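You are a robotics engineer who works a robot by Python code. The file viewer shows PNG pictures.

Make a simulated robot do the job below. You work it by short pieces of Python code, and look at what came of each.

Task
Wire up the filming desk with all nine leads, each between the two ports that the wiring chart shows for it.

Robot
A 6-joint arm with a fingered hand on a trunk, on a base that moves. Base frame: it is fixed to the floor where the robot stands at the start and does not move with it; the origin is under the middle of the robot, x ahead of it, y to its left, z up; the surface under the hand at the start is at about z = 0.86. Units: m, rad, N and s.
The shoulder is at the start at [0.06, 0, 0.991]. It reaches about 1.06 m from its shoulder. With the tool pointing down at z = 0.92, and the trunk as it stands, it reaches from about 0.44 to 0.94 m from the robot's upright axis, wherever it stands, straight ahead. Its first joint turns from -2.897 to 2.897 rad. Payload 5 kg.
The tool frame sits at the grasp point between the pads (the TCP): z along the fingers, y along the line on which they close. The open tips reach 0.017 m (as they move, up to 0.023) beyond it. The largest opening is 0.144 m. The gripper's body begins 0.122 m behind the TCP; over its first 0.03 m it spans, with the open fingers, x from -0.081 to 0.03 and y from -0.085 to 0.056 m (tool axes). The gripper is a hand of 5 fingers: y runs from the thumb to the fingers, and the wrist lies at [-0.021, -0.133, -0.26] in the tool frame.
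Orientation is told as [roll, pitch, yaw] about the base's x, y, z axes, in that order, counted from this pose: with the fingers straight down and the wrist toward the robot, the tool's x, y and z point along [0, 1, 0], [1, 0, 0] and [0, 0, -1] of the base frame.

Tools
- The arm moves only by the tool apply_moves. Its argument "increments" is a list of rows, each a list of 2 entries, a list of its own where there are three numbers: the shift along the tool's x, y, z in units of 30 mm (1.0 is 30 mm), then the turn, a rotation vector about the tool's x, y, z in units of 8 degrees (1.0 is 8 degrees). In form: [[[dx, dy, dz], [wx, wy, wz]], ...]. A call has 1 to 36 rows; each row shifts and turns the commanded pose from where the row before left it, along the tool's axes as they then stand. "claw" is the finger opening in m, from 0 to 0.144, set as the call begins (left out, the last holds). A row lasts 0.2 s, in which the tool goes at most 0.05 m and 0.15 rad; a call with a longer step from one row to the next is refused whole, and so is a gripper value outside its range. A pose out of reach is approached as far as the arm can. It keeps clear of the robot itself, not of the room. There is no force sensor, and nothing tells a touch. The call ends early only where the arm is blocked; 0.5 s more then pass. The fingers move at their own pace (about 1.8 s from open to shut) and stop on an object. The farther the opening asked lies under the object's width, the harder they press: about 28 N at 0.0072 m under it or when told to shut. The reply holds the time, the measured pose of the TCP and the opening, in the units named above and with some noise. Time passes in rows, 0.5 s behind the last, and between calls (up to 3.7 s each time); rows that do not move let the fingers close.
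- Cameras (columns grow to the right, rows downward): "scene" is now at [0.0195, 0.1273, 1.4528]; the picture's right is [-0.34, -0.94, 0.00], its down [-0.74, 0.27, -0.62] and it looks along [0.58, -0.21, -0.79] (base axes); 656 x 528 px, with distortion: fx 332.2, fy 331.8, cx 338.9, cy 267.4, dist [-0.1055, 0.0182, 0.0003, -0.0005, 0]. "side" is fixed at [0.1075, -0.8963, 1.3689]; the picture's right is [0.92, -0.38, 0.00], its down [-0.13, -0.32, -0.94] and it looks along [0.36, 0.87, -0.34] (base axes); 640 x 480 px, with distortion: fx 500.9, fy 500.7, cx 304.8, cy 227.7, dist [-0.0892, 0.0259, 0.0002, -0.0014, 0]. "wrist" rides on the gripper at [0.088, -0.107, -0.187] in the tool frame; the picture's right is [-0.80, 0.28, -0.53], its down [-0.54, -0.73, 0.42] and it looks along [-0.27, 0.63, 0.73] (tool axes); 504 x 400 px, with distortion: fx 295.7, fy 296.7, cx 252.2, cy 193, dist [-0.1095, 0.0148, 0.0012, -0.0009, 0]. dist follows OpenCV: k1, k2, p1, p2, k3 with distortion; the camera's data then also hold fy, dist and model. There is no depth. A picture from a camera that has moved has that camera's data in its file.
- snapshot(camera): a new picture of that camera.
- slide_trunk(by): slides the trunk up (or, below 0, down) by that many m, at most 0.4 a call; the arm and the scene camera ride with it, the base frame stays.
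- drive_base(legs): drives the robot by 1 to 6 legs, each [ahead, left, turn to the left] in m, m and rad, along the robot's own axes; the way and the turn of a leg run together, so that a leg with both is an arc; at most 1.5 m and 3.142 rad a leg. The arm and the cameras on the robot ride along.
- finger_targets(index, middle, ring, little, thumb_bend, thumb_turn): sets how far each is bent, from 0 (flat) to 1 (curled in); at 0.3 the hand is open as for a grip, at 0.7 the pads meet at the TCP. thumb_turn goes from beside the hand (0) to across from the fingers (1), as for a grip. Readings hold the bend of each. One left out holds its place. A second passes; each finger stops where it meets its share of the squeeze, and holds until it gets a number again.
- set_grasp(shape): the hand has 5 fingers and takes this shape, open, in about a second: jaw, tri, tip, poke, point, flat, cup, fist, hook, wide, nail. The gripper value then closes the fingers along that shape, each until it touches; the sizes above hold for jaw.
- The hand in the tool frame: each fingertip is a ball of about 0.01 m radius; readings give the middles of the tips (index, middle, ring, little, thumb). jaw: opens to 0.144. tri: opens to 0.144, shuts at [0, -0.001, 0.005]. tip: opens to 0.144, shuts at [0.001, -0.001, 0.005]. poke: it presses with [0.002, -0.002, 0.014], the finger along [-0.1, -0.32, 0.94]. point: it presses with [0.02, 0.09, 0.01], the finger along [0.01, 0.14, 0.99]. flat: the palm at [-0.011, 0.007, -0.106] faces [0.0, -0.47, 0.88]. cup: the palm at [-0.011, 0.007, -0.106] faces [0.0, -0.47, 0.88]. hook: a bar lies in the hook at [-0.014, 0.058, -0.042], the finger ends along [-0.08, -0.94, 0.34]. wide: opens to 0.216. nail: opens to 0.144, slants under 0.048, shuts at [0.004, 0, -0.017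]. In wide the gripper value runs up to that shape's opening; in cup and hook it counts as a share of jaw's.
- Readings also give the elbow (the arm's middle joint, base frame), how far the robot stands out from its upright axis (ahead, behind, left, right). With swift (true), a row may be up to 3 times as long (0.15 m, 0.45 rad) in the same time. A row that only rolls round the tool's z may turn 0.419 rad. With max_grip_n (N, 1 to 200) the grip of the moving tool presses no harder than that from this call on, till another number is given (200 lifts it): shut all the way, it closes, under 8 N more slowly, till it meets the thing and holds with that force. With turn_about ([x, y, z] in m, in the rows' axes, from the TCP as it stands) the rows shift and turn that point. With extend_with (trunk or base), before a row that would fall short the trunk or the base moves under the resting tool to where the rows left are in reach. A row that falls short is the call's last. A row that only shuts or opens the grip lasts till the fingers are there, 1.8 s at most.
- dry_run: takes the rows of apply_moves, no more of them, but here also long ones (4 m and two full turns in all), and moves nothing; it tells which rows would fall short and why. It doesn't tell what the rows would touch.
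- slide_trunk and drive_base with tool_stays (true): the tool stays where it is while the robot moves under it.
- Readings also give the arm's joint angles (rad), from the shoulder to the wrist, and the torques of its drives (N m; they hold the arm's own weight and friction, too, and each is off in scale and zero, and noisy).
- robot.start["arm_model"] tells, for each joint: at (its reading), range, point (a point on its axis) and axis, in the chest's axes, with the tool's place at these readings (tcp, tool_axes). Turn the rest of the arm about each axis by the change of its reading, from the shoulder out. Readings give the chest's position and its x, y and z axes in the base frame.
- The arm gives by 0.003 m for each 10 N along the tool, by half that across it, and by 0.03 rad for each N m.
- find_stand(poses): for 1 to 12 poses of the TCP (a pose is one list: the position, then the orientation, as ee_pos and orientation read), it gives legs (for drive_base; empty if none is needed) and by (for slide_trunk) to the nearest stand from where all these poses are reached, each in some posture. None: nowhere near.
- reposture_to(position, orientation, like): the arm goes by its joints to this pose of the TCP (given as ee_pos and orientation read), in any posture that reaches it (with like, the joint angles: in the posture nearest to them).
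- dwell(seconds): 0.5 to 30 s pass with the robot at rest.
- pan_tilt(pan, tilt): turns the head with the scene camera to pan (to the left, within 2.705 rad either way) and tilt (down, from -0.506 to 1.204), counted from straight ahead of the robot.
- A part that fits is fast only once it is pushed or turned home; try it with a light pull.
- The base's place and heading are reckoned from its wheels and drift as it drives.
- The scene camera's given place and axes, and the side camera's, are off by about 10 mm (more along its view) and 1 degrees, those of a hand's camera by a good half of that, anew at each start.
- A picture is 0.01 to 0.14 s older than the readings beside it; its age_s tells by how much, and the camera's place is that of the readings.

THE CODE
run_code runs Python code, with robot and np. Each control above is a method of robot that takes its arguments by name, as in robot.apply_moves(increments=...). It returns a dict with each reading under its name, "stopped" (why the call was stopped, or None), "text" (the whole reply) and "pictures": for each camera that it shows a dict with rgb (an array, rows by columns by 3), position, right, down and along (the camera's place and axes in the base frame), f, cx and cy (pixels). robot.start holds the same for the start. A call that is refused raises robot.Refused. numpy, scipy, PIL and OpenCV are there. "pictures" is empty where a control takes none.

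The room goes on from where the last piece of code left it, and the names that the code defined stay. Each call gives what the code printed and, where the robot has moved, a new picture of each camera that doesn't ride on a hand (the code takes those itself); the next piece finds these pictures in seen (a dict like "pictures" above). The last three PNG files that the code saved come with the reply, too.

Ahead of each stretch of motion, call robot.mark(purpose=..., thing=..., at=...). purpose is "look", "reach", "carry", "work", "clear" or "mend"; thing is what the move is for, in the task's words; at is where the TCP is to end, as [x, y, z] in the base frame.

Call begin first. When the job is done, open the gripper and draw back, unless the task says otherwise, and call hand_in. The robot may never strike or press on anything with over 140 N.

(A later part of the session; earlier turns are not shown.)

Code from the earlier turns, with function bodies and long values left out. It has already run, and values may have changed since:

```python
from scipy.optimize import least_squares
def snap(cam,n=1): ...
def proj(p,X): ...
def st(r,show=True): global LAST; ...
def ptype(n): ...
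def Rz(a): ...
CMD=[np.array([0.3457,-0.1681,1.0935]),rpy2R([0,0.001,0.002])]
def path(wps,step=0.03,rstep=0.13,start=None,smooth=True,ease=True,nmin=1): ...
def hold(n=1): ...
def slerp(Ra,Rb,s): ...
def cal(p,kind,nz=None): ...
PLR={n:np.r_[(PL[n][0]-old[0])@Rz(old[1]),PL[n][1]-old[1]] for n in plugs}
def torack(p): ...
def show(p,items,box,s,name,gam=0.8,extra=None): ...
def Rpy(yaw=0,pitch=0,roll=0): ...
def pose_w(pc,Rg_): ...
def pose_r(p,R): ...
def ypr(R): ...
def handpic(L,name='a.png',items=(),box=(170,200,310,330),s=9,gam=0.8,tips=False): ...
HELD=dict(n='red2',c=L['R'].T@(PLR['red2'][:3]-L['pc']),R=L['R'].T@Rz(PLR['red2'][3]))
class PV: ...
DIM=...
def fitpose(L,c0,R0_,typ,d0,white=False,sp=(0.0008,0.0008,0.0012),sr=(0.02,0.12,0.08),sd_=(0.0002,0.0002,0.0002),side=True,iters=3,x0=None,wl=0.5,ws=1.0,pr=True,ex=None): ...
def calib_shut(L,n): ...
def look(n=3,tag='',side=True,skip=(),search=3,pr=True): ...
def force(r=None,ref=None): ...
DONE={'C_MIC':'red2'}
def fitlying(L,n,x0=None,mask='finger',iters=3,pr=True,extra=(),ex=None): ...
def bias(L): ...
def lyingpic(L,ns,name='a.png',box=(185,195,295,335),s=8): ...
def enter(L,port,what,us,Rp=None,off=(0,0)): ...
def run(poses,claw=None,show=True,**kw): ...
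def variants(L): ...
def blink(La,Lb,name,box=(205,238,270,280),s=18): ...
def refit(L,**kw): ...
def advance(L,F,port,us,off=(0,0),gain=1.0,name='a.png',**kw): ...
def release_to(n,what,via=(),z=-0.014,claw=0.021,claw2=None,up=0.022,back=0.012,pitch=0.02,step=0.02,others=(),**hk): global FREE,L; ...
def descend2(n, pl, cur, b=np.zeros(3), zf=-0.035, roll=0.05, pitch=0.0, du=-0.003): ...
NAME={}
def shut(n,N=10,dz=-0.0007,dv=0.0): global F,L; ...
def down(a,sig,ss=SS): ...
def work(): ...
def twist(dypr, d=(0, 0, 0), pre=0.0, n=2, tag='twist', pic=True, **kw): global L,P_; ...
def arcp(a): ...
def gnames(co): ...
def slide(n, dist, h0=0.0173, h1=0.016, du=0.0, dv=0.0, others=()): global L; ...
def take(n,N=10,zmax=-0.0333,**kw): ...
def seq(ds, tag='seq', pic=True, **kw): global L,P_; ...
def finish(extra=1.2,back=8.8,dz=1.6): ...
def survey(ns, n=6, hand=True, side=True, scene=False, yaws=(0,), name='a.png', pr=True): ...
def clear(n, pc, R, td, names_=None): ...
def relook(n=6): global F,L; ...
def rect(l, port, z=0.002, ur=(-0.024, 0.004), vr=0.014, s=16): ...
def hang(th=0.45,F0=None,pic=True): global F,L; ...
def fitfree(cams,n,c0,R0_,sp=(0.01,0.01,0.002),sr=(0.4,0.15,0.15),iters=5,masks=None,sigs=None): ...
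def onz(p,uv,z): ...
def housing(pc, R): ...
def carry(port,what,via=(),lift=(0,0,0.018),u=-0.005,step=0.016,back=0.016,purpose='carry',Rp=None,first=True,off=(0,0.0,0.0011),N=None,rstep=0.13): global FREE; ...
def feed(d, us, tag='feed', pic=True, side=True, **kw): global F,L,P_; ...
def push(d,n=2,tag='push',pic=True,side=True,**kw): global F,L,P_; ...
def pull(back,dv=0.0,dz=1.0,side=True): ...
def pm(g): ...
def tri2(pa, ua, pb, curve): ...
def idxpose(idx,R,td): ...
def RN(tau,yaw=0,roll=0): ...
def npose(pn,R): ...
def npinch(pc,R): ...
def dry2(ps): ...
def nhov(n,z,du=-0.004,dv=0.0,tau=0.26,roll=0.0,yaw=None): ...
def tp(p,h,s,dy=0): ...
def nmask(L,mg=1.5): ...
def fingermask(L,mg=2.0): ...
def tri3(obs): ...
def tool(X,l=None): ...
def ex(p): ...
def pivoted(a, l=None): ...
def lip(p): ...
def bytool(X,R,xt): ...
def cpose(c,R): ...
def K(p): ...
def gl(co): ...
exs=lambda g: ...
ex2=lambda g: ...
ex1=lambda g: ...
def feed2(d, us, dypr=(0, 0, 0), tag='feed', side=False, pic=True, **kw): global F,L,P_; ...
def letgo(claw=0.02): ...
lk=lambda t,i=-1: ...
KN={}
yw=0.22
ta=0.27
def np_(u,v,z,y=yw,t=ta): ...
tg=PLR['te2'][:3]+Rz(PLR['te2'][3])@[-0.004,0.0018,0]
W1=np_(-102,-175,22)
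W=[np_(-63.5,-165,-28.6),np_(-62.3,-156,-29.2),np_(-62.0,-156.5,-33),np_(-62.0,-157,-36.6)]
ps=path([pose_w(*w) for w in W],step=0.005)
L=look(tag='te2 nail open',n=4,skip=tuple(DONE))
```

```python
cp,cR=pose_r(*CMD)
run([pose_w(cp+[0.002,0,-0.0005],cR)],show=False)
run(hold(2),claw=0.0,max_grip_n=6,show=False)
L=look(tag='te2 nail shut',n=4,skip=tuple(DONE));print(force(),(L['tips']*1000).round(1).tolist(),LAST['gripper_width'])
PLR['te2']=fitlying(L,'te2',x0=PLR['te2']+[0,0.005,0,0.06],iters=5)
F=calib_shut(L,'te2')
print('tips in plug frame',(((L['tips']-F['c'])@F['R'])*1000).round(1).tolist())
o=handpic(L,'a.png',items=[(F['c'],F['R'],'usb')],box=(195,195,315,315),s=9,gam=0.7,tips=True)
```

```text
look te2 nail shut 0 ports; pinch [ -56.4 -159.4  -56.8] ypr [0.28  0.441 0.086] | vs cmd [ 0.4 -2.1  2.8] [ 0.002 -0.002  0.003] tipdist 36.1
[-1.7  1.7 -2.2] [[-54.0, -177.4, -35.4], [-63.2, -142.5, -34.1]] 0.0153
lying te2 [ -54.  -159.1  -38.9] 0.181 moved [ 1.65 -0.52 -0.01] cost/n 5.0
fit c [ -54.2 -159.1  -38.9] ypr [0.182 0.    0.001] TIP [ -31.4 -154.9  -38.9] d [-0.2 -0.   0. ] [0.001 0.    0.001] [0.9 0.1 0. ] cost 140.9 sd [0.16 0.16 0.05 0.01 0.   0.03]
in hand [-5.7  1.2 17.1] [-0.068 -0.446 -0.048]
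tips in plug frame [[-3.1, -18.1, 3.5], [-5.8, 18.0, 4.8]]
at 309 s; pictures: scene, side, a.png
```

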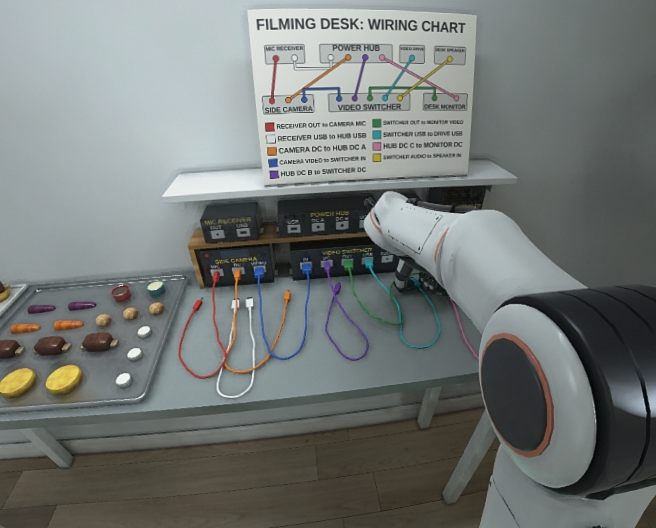

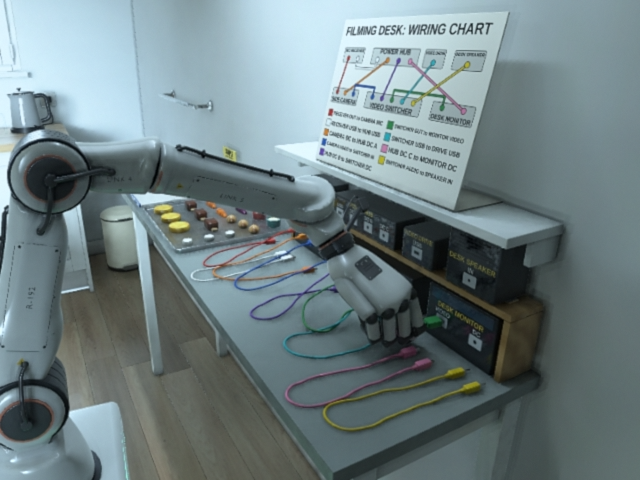

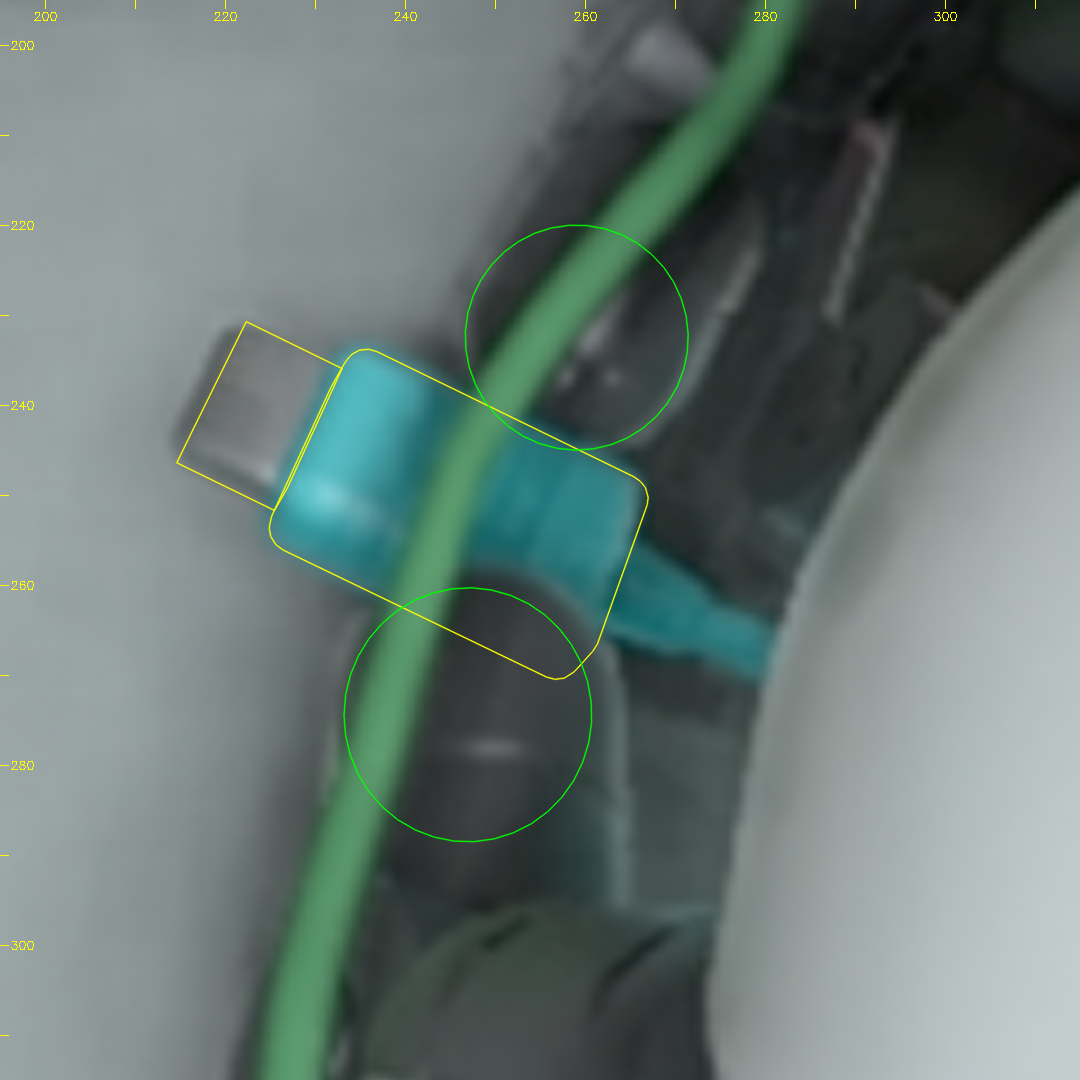

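```python
cp,cR=pose_r(*CMD)
robot.mark(purpose='carry',thing=NAME['te2']+' (rest it on the pink plug to regrip)',at=pose_w(*cpose([-0.079,-0.2235,-0.0275],Rz(0.25)))[0].tolist())
fs=[pose_w(cp+np.array(d)/1000,cR) for d in((-0.5,0,5),(-3,0,11))]
W=[cpose([-0.068,-0.163,-0.0225],Rz(0.26)),cpose([-0.084,-0.192,-0.020],Rz(0.42)),cpose([-0.0865,-0.2165,-0.0205],Rz(0.50)),cpose([-0.0795,-0.2215,-0.0215],Rz(0.25))]
ps=fs+path([pose_w(*w) for w in W[:3]],step=0.012,rstep=0.08,start=fs[-1],ease=False)
ps+=path([pose_w(*W[3])],step=0.006,rstep=0.08,start=ps[-1])
print(len(ps),[housing(*pose_r(*p)) for p in ps]);assert min(housing(*pose_r(*p)) for p in ps)>3
run(ps,show=False);FREE=LAST
L=look(tag='te2 over pi1',n=4,skip=tuple(DONE));print((L['tips']*1000).round(1).tolist(),LAST['gripper_width'])
c=L['pc']+L['R']@HELD['c'];R_=L['R']@HELD['R'];print((c*1000).round(1),ypr(R_).round(3))
it=[(c,R_,'usb')]+[(PLR[k][:3],Rz(PLR[k][3]),'dc') for k in('pi1','pi2')]
o=handpic(L,'a.png',items=it,box=(185,185,325,315),s=8,gam=0.7,tips=True)
show(L['side'],it,(350,310,460,380),13,'b.png',0.6);
sc=torack(cal(snap('scene',4),'scene'));show(sc,it,(380,250,490,360),8,'c.png',gam=0.7);
```

```text
12 [np.float64(10.0), np.float64(8.1), np.float64(23.4), np.float64(36.8), np.float64(49.0), np.float64(60.0), np.float64(65.8), np.float64(71.2), np.float64(64.2), np.float64(54.6), np.float64(44.4), np.float64(36.7)]
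look te2 over pi1 1 ports; pinch [ -80.8 -223.8  -41.1] ypr [0.348 0.438 0.079] | vs cmd [ 0.9 -1.8 -1.7] [ 0.003 -0.004 -0.004] tipdist 34.8
[[-78.6, -240.5, -20.1], [-88.9, -207.3, -18.5]] 0.0125
[ -78.7 -223.2  -23.2] [ 0.253 -0.003 -0.005]
at 312 s; pictures: scene, side, a.png, b.png, c.png
```

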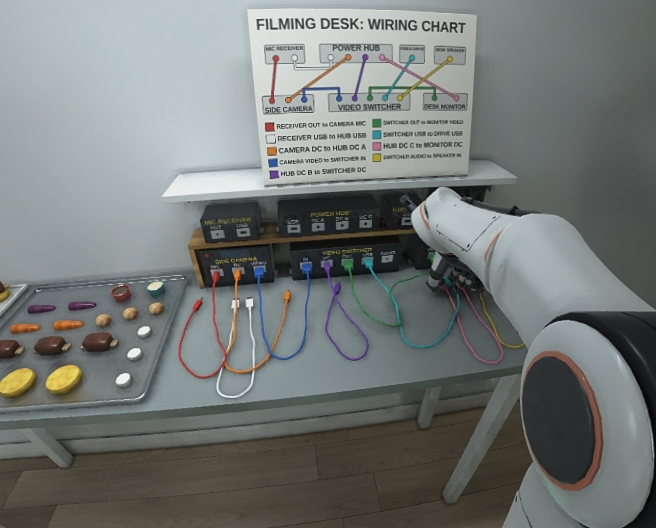

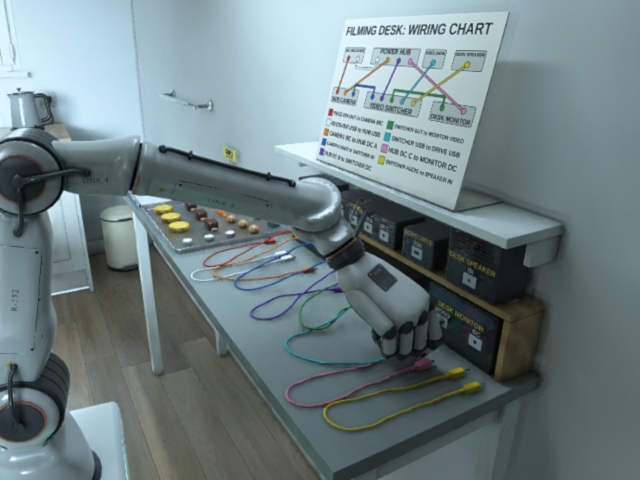

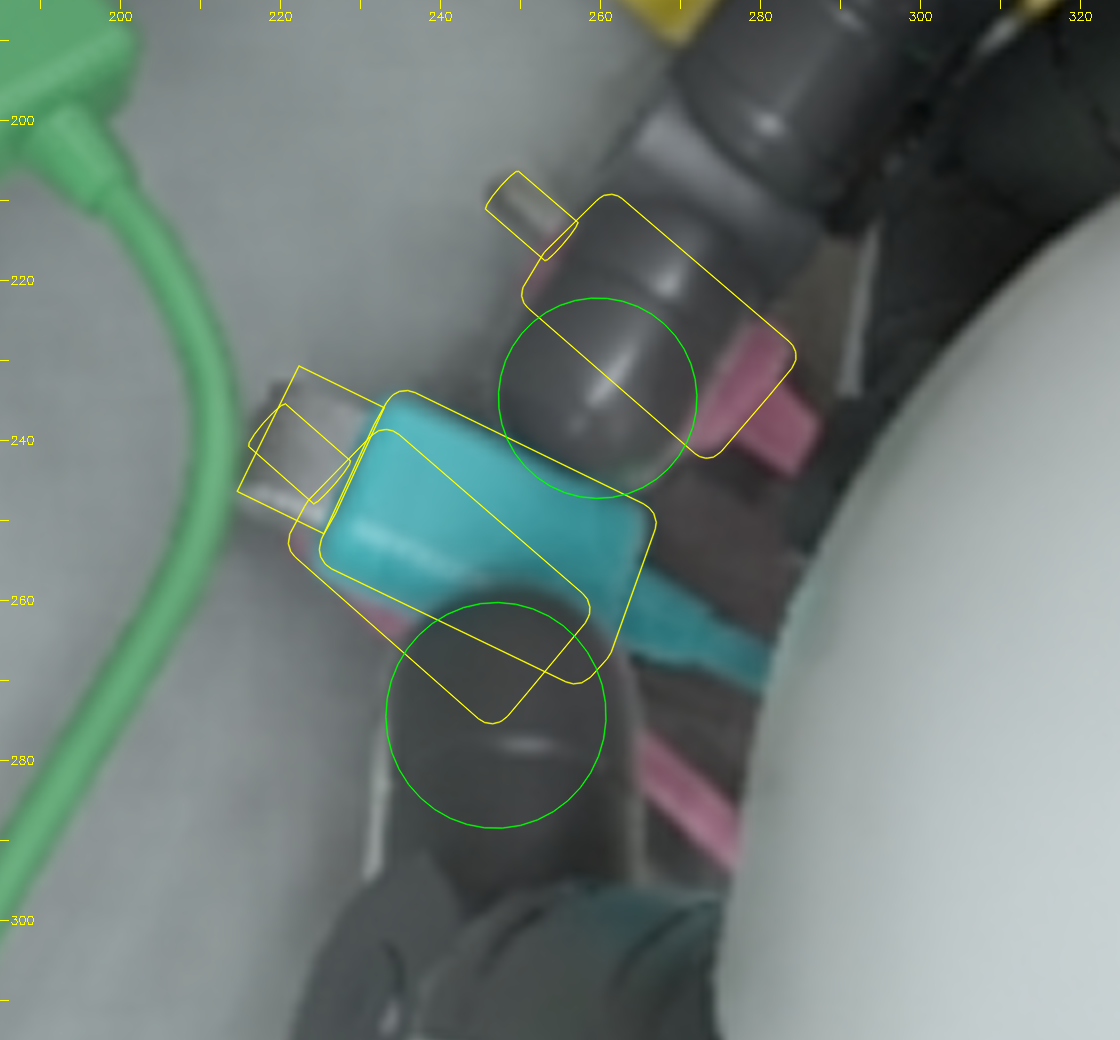

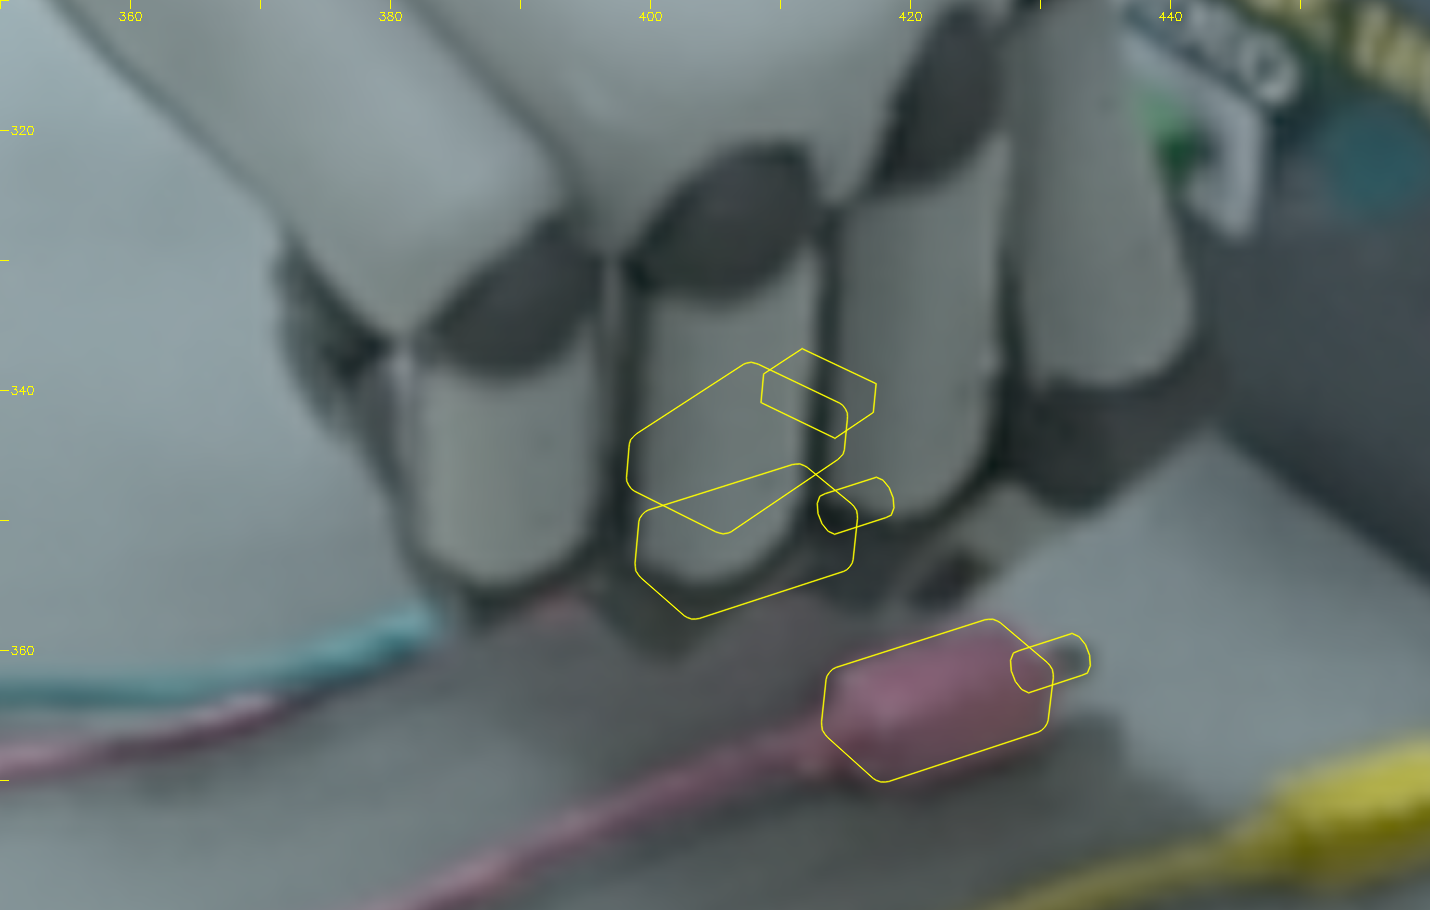

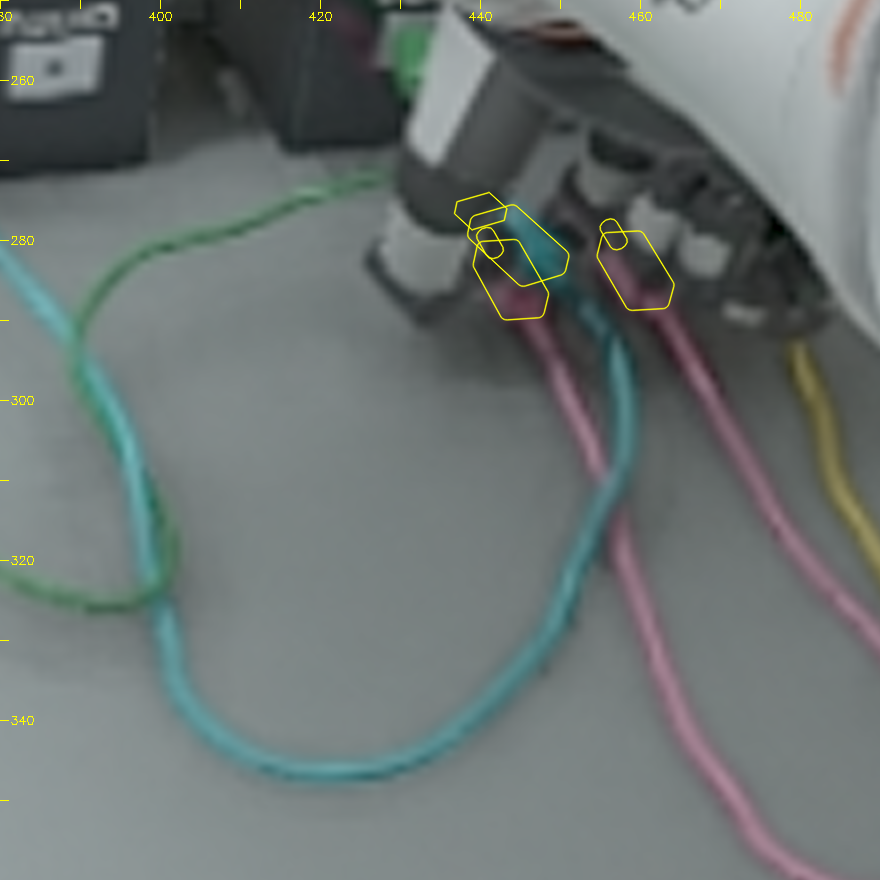

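```python
run([pose_w(*cpose([-0.0793,-0.2222,z],Rz(0.245))) for z in(-0.0245,-0.0262)],show=False)
L=look(tag='te2 on pi1',n=3,skip=tuple(DONE));print(force(),(L['tips']*1000).round(1).tolist(),LAST['gripper_width'])
c=L['pc']+L['R']@HELD['c'];R_=L['R']@HELD['R'];print((c*1000).round(1),ypr(R_).round(3))
it=[(c,R_,'usb')]+[(PLR[k][:3],Rz(PLR[k][3]),'dc') for k in('pi1','pi2')]
o=handpic(L,'b.png',items=it,box=(195,195,305,305),s=8,gam=0.7,tips=True)
if force()[2]<-1.2 or c[2]<-0.0268:
    cp,cR=pose_r(*CMD)
    robot.mark(purpose='clear',thing='let go of the teal plug on its rest',at=pose_w(cp+[-0.01,0,0.04],cR)[0].tolist())
    run([pose_w(cp+[0,0,0.0008],cR)],claw=0.026,max_grip_n=20,show=False)
    L=look(tag='te2 let go',n=4,skip=tuple(DONE));print(force(),(L['tips']*1000).round(1).tolist(),LAST['gripper_width'])
    F=fitpose(L,np.r_[c[:2],-0.0275],R_,'usb',DIM['usb'],sp=(0.004,0.004,0.0005),sr=(0.1,0.05,0.05),side=False,iters=5)
    o=handpic(L,'a.png',items=[(F['c'],F['R'],'usb')]+it[1:],box=(195,195,305,305),s=9,gam=0.7,tips=True)
```

```text
look te2 on pi1 1 ports; pinch [ -80.3 -224.   -45.3] ypr [0.345 0.438 0.085] | vs cmd [ 1.1 -1.3 -1.1] [ 0.003 -0.003  0.   ] tipdist 34.8
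[-1.7  0.4  0.4] [[-78.3, -240.8, -24.3], [-88.3, -207.5, -22.6]] 0.0127
[ -78.3 -223.5  -27.3] [ 0.248 -0.003 -0.   ]
look te2 let go 1 ports; pinch [ -80.5 -223.8  -45.1] ypr [0.345 0.438 0.085] | vs cmd [ 0.9 -1.1 -1.8] [ 0.003 -0.003  0.   ] tipdist 47.3
[-1.3  0.3  0.7] [[-76.9, -247.7, -24.5], [-90.7, -202.5, -22.2]] 0.0252
fit c [ -71.6 -226.8  -26.3] ypr [-0.276 -0.026 -0.194] TIP [ -49.8 -233.   -25.7] d [ 6.8 -1.5  1.1] [-0.524 -0.023 -0.195] [-0.1  0.4 -0. ] cost 161.7 sd [0.17 0.25 0.41 0.02 0.03 0.03]
at 315 s; pictures: scene, side, b.png, a.png
```

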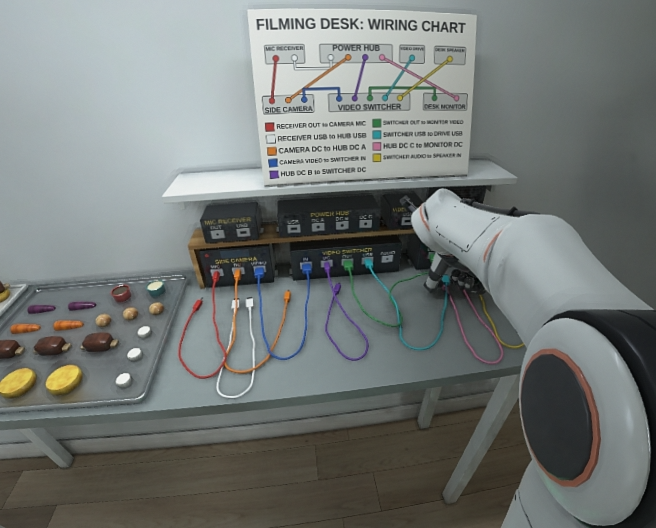

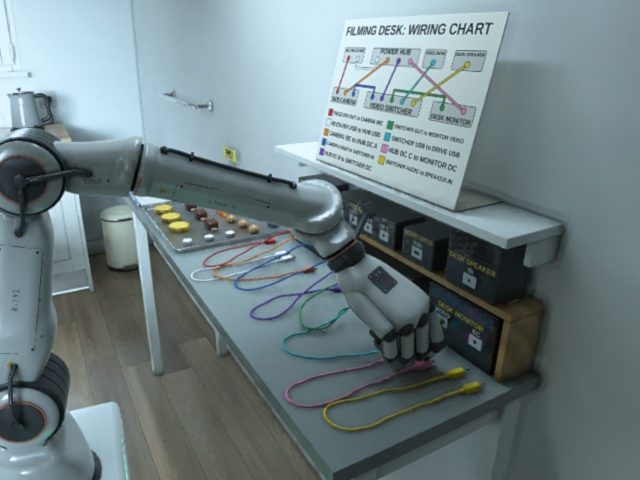

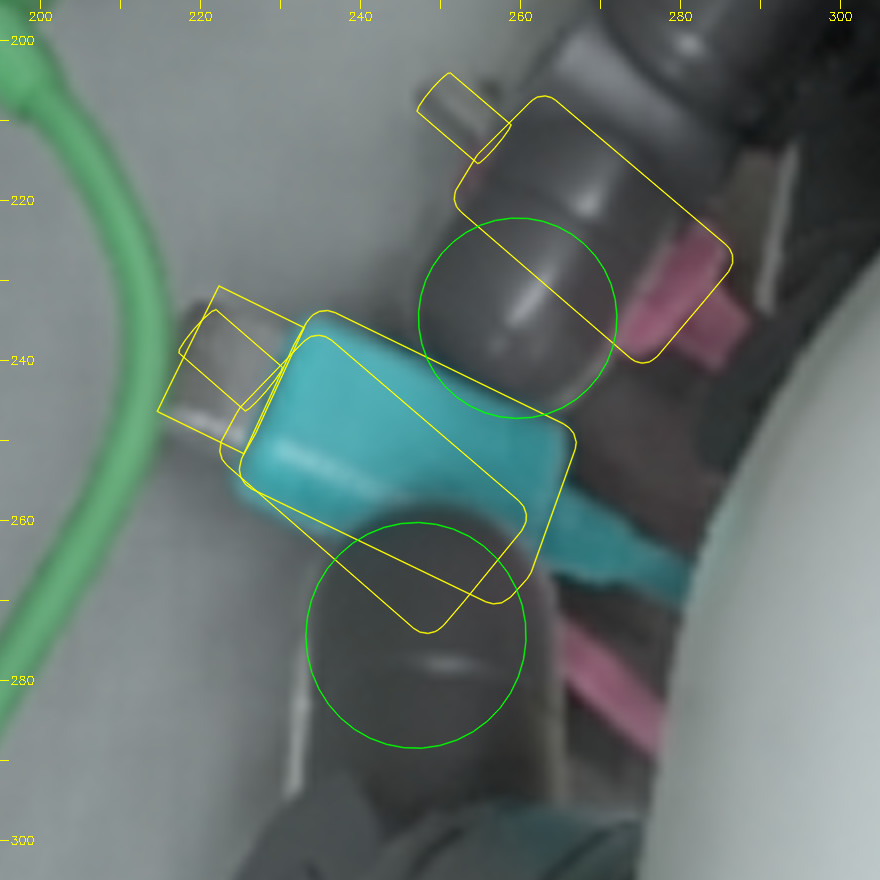

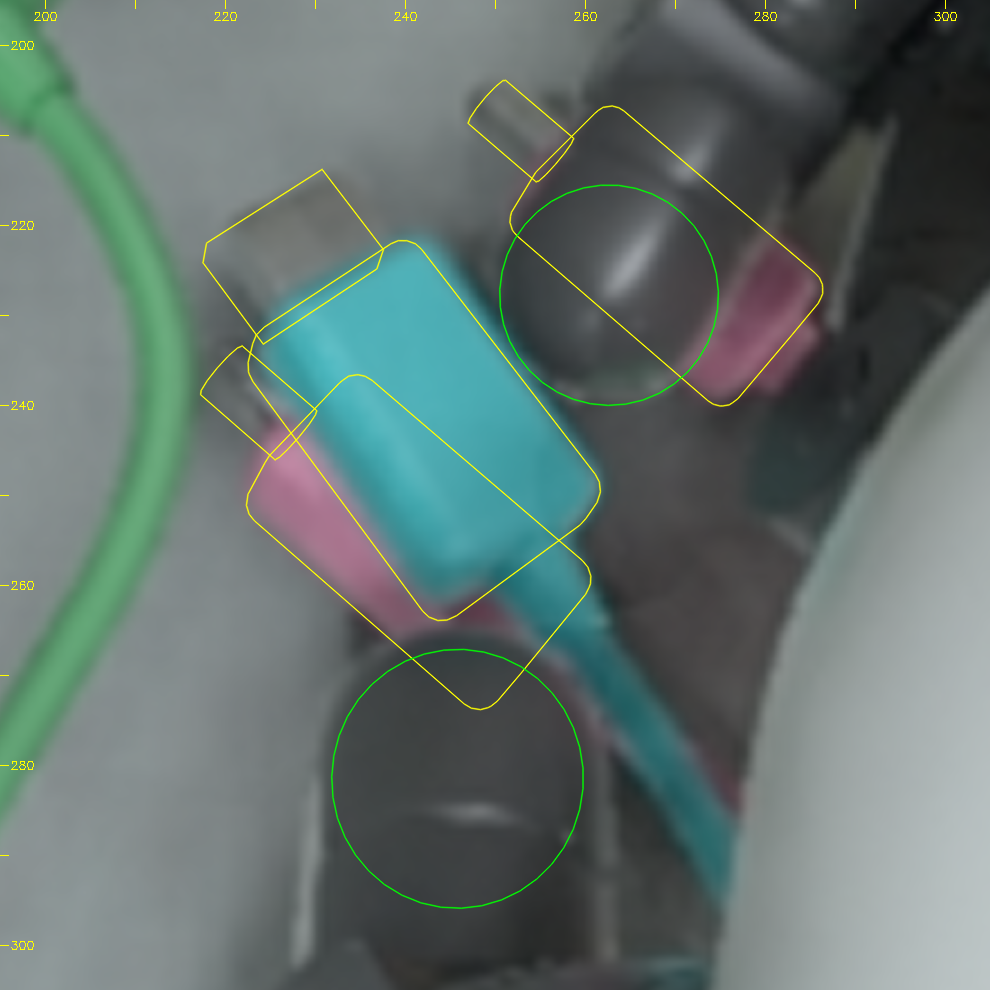

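```python
HELD.clear()
cp,cR=pose_r(*CMD)
run([pose_w(cp+np.array(d)/1000,cR) for d in((1,3.5,0.3),(1.5,6,0.5),(1,2,1),(0.5,-1,1.5))],show=False)
L=look(tag='te2 nudged',n=4,skip=tuple(DONE));print(force(),(L['tips']*1000).round(1).tolist(),LAST['gripper_width'])
F=fitpose(L,F['c'],Rz(-0.25),'usb',DIM['usb'],sp=(0.004,0.004,0.0005),sr=(0.1,0.05,0.05),side=False,iters=6)
print('tips in plug frame',(((L['tips']-F['c'])@F['R'])*1000).round(1).tolist())
it[0]=(F['c'],F['R'],'usb')
o=handpic(L,'a.png',items=it,box=(195,195,305,305),s=9,gam=0.7,tips=True)
sc=torack(cal(snap('scene',4),'scene'));show(sc,it,(410,255,490,335),11,'c.png',gam=0.7);
```

```text
look te2 nudged 1 ports; pinch [ -80.1 -225.   -43.7] ypr [0.344 0.438 0.086] | vs cmd [ 0.8 -1.3 -1.9] [ 0.001 -0.003  0.001] tipdist 47.9
[-0.7  0.3  0.3] [[-76.0, -249.5, -22.9], [-90.3, -203.8, -20.8]] 0.0265
fit c [ -69.8 -225.5  -26.2] ypr [-0.341  0.023 -0.041] TIP [ -48.5 -233.1  -26.8] d [2.  1.6 0.1] [-0.091  0.023 -0.041] [-0.2 -0.4 -0.2] cost 96.5 sd [0.17 0.28 0.44 0.01 0.02 0.03]
tips in plug frame [[2.1, -24.8, 2.4], [-26.7, 13.4, 5.4]]
at 316 s; pictures: scene, side, a.png, c.png
```

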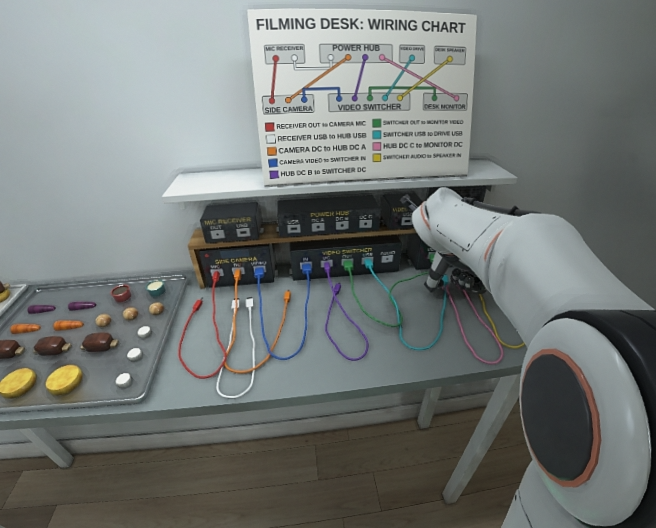

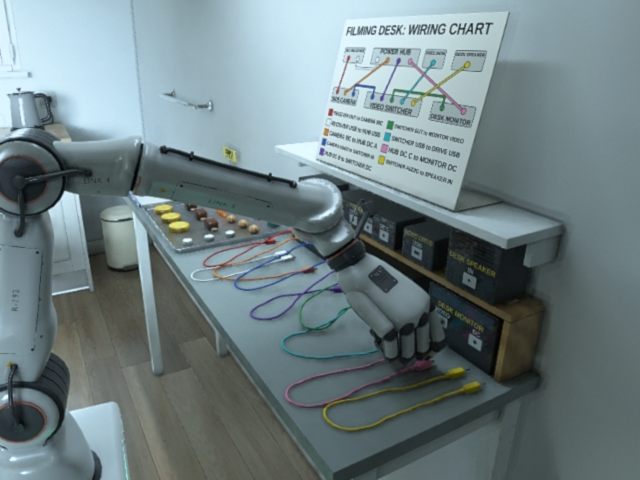

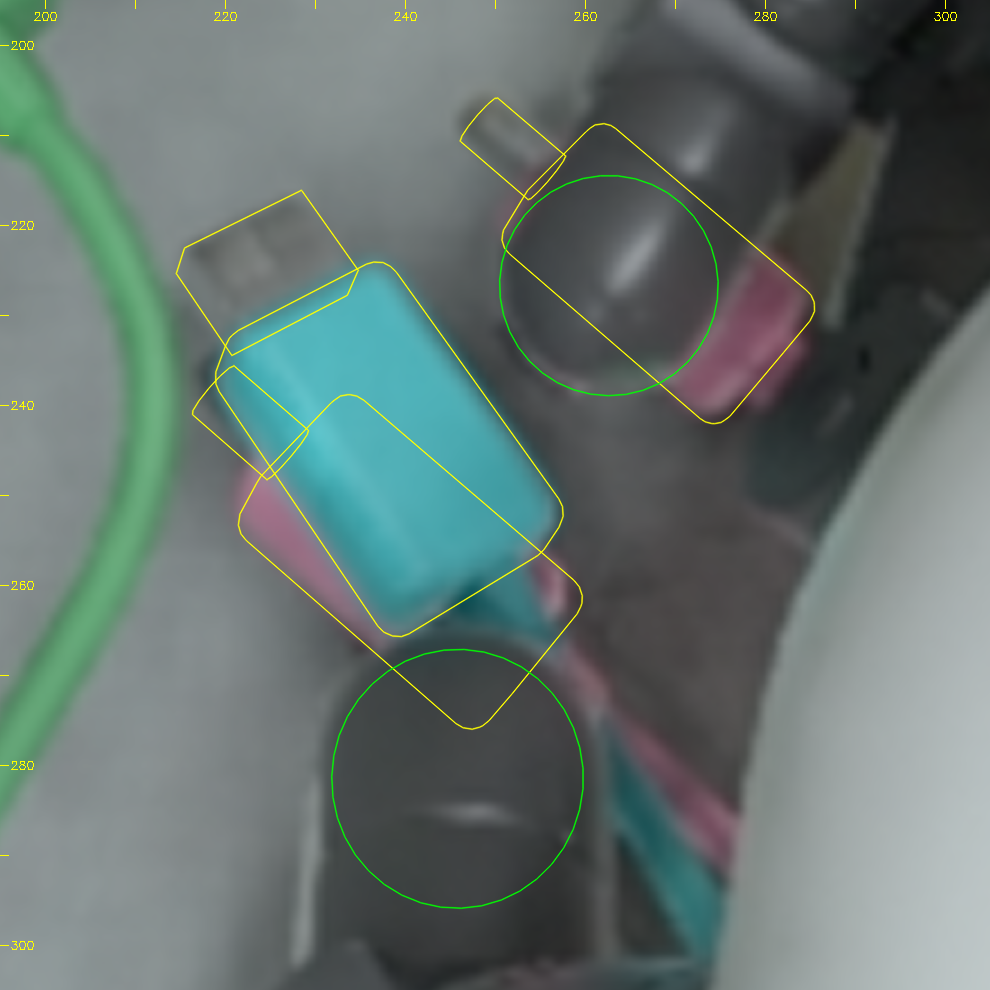

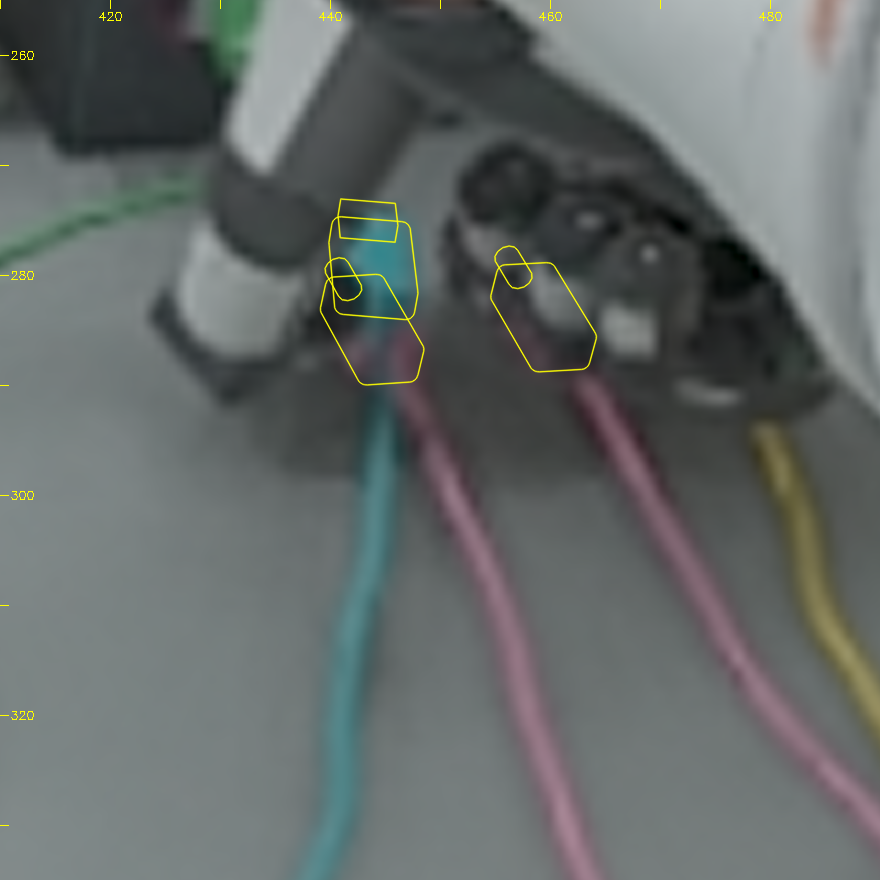

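```python
cp,cR=pose_r(*CMD)
Rt=Rpy(-0.28,-0.02,0.03);E=(np.array([-0.086,-0.219,0.012]),Rt)
robot.mark(purpose='clear',thing='let go of the teal plug on its rest, to regrip it',at=pose_w(*E)[0].tolist())
ps=path([pose_w(cp+[-0.0005,0.001,0.008],cR),pose_w(cp+[-0.003,0.002,0.022],slerp(cR,Rt,0.08)),pose_w(np.array([-0.087,-0.221,0.002]),Rpy(0.1,0.15,0.05)),pose_w(*E)],step=0.014,rstep=0.13)
print(len(ps),[housing(*pose_r(*p)) for p in ps]);assert min(housing(*pose_r(*p)) for p in ps)>4
run(ps,show=False)
st(robot.set_grasp(shape='tip'),False)
L=look(tag='te2 tip wide',n=5,skip=tuple(DONE));print((L['tips']*1000).round(1).tolist())
o=handpic(L,'a.png',items=it,box=(190,215,300,325),s=10,gam=0.7,tips=True)
show(L['side'],it,(380,325,450,375),20,'c.png',0.5);
```

```text
9 [np.float64(35.5), np.float64(37.6), np.float64(47.8), np.float64(62.6), np.float64(76.2), np.float64(73.7), np.float64(70.6), np.float64(67.6), np.float64(64.5)]
look te2 tip wide 2 ports; pinch [ -85.9 -220.2   10.9] ypr [-0.275 -0.022  0.031] | vs cmd [ 0.1 -1.2 -1.1] [ 0.005 -0.002  0.001] tipdist 159.0
[[-111.8, -296.0, 13.3], [-60.4, -145.6, 10.6]]
at 319 s; pictures: scene, side, a.png, c.png
```

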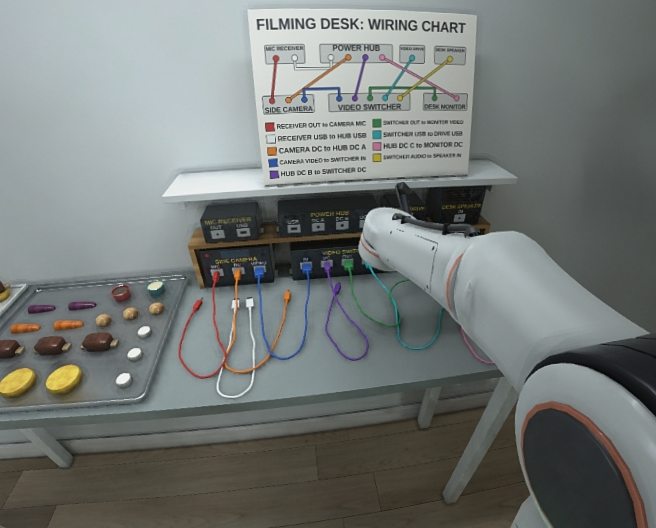

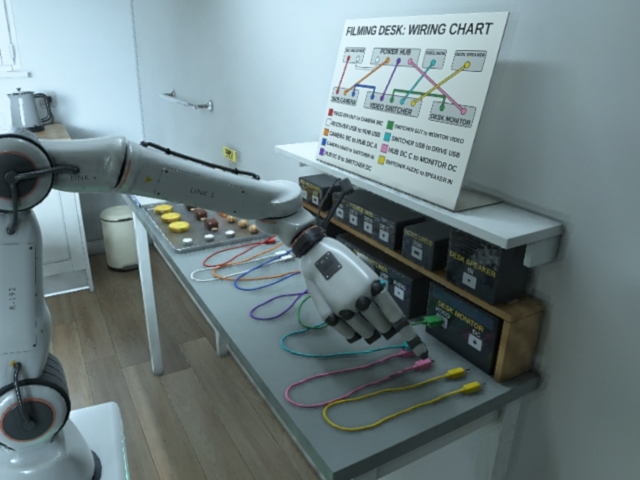

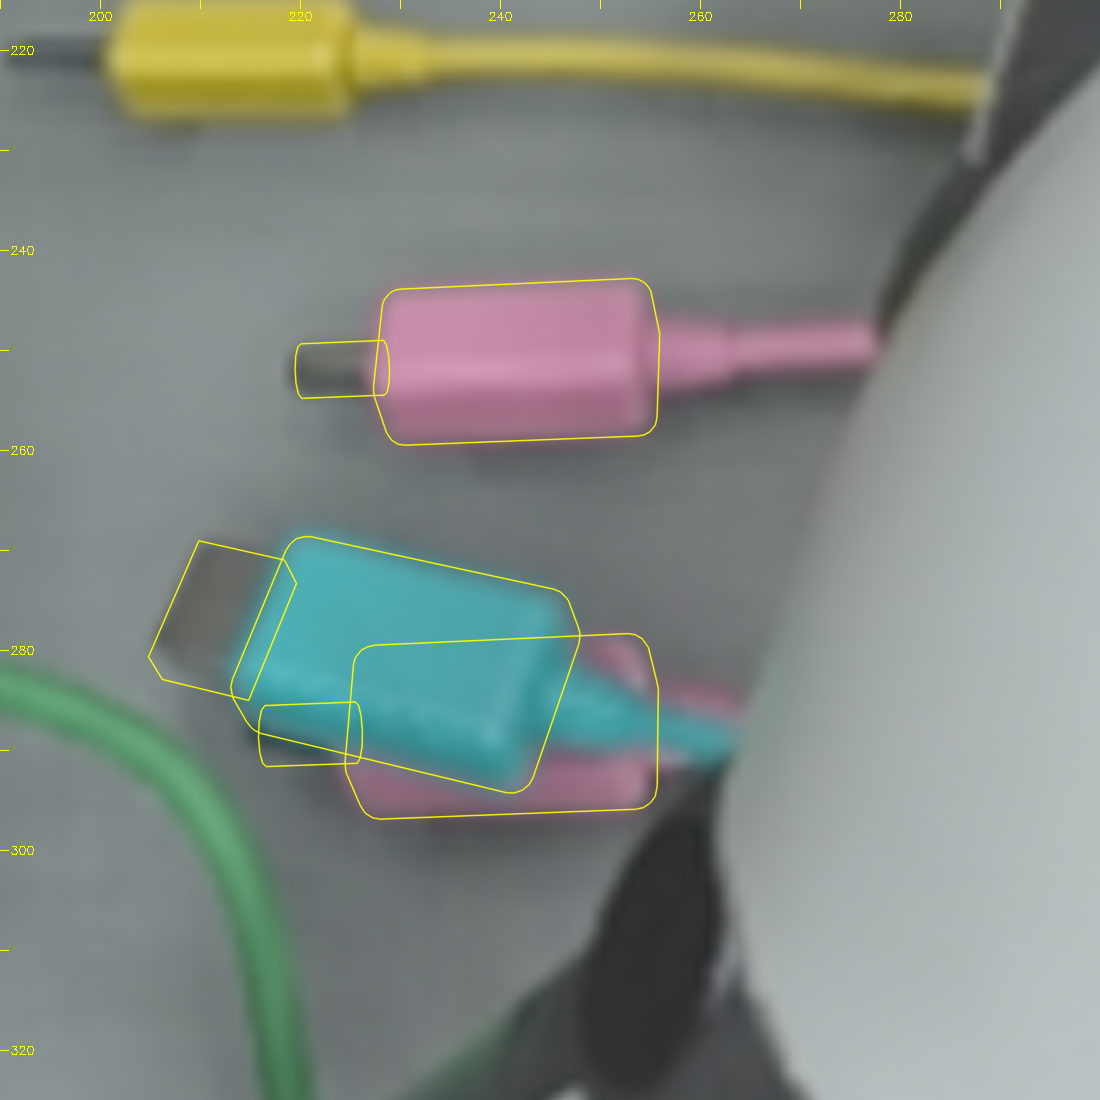

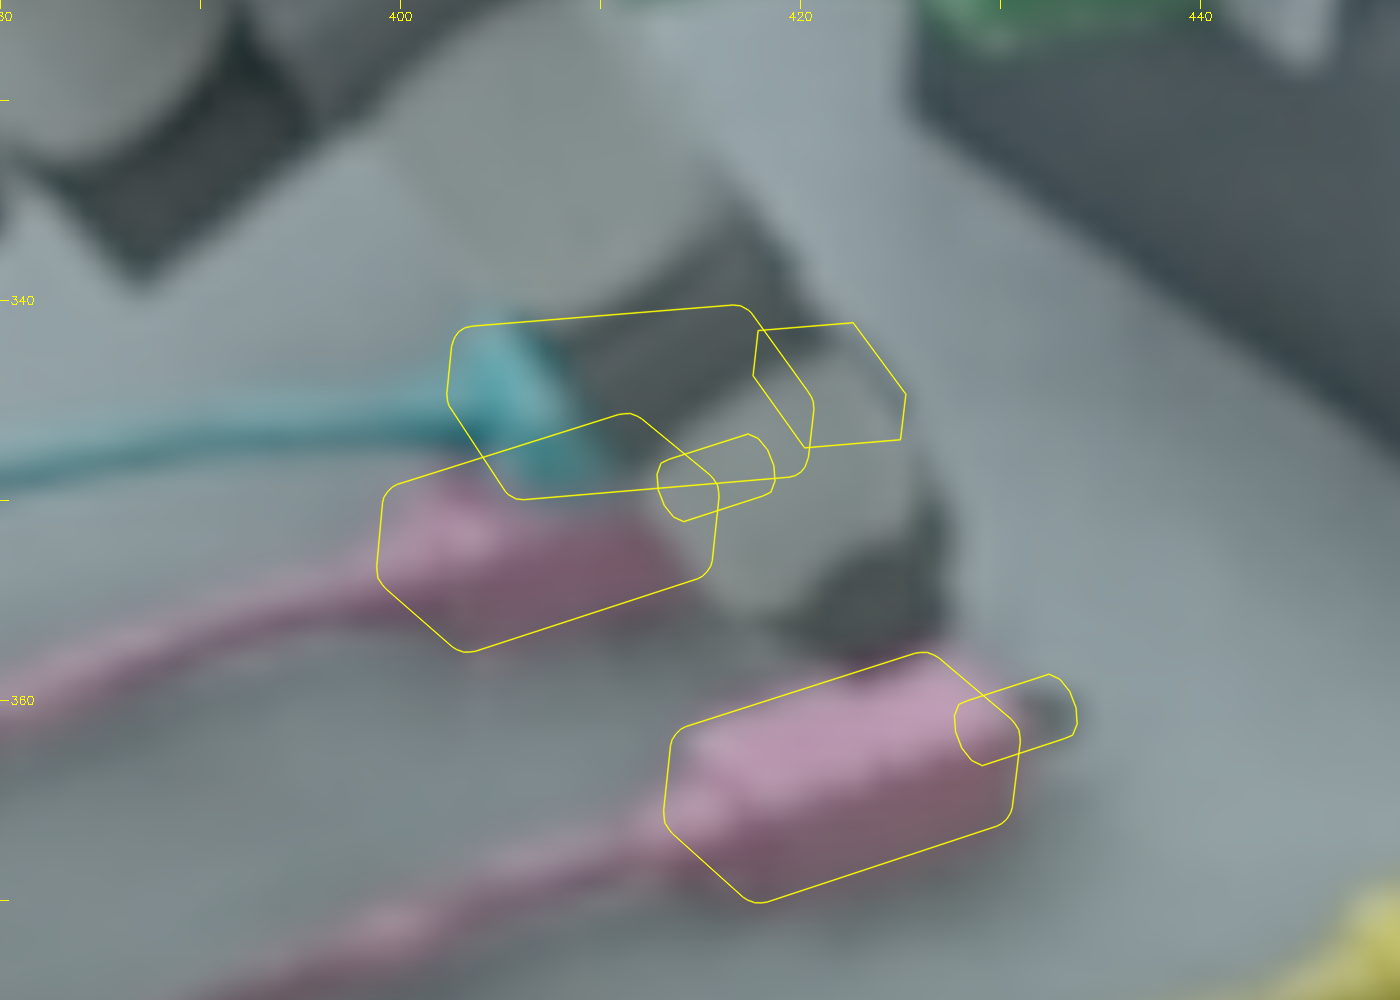

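```python
l0=lk('te2 nudged')
exs=lambda g:(g[...,0]>404.5+(g[...,1]-340)*0.65)
c,R_=fitfree([L['cam'],l0['cam'],L['side']],'te2',F['c'],F['R'],sp=(0.005,0.005,0.005),sr=(0.2,0.2,0.3),masks=[None,fingermask(l0,1.0) if False else (lambda g:g[...,1]>264),exs],iters=6)
c1,R1=fitfree([L['cam'],L['side']],'te2',F['c'],F['R'],sp=(0.005,0.005,0.005),sr=(0.2,0.2,0.3),masks=[None,exs],iters=6)
for k in('pi2','ye1'): PLR[k]=fitlying(L,k,mask='none')
it[0]=(c,R_,'usb')
o=handpic(L,'a.png',items=it,box=(195,255,275,305),s=16,gam=0.7,tips=True)
curve=None
for z in(-0.005,-0.012): print([(onz(L['cam'],np.array(uv,float),z)*1000).round(0).tolist() for uv in((195,285),(207,292),(214,304),(218,320))])
```

```text
te2 c [ -69.7 -225.3  -26. ] ypr [-0.368  0.043 -0.186] sd [0.1  0.24 0.38 0.01 0.02 0.02] cost/n 3.0
te2 c [ -69.  -226.3  -26.9] ypr [-0.41   0.086 -0.14 ] sd [0.17 0.31 0.49 0.01 0.02 0.04] cost/n 2.5
lying pi2 [ -78.  -264.7  -37.8] -0.058 moved [ 0.31 -0.18  0.01] cost/n 0.5
lying ye1 [ -46.2 -310.1  -38.9] -0.137 moved [ 0.46 -0.37  0.  ] cost/n 1.3
[[-44.0, -213.0, -5.0], [-55.0, -206.0, -5.0], [-61.0, -195.0, -5.0], [-65.0, -182.0, -5.0]]
[[-42.0, -217.0, -12.0], [-53.0, -209.0, -12.0], [-59.0, -198.0, -12.0], [-63.0, -185.0, -12.0]]
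at 319 s; pictures: a.png
```

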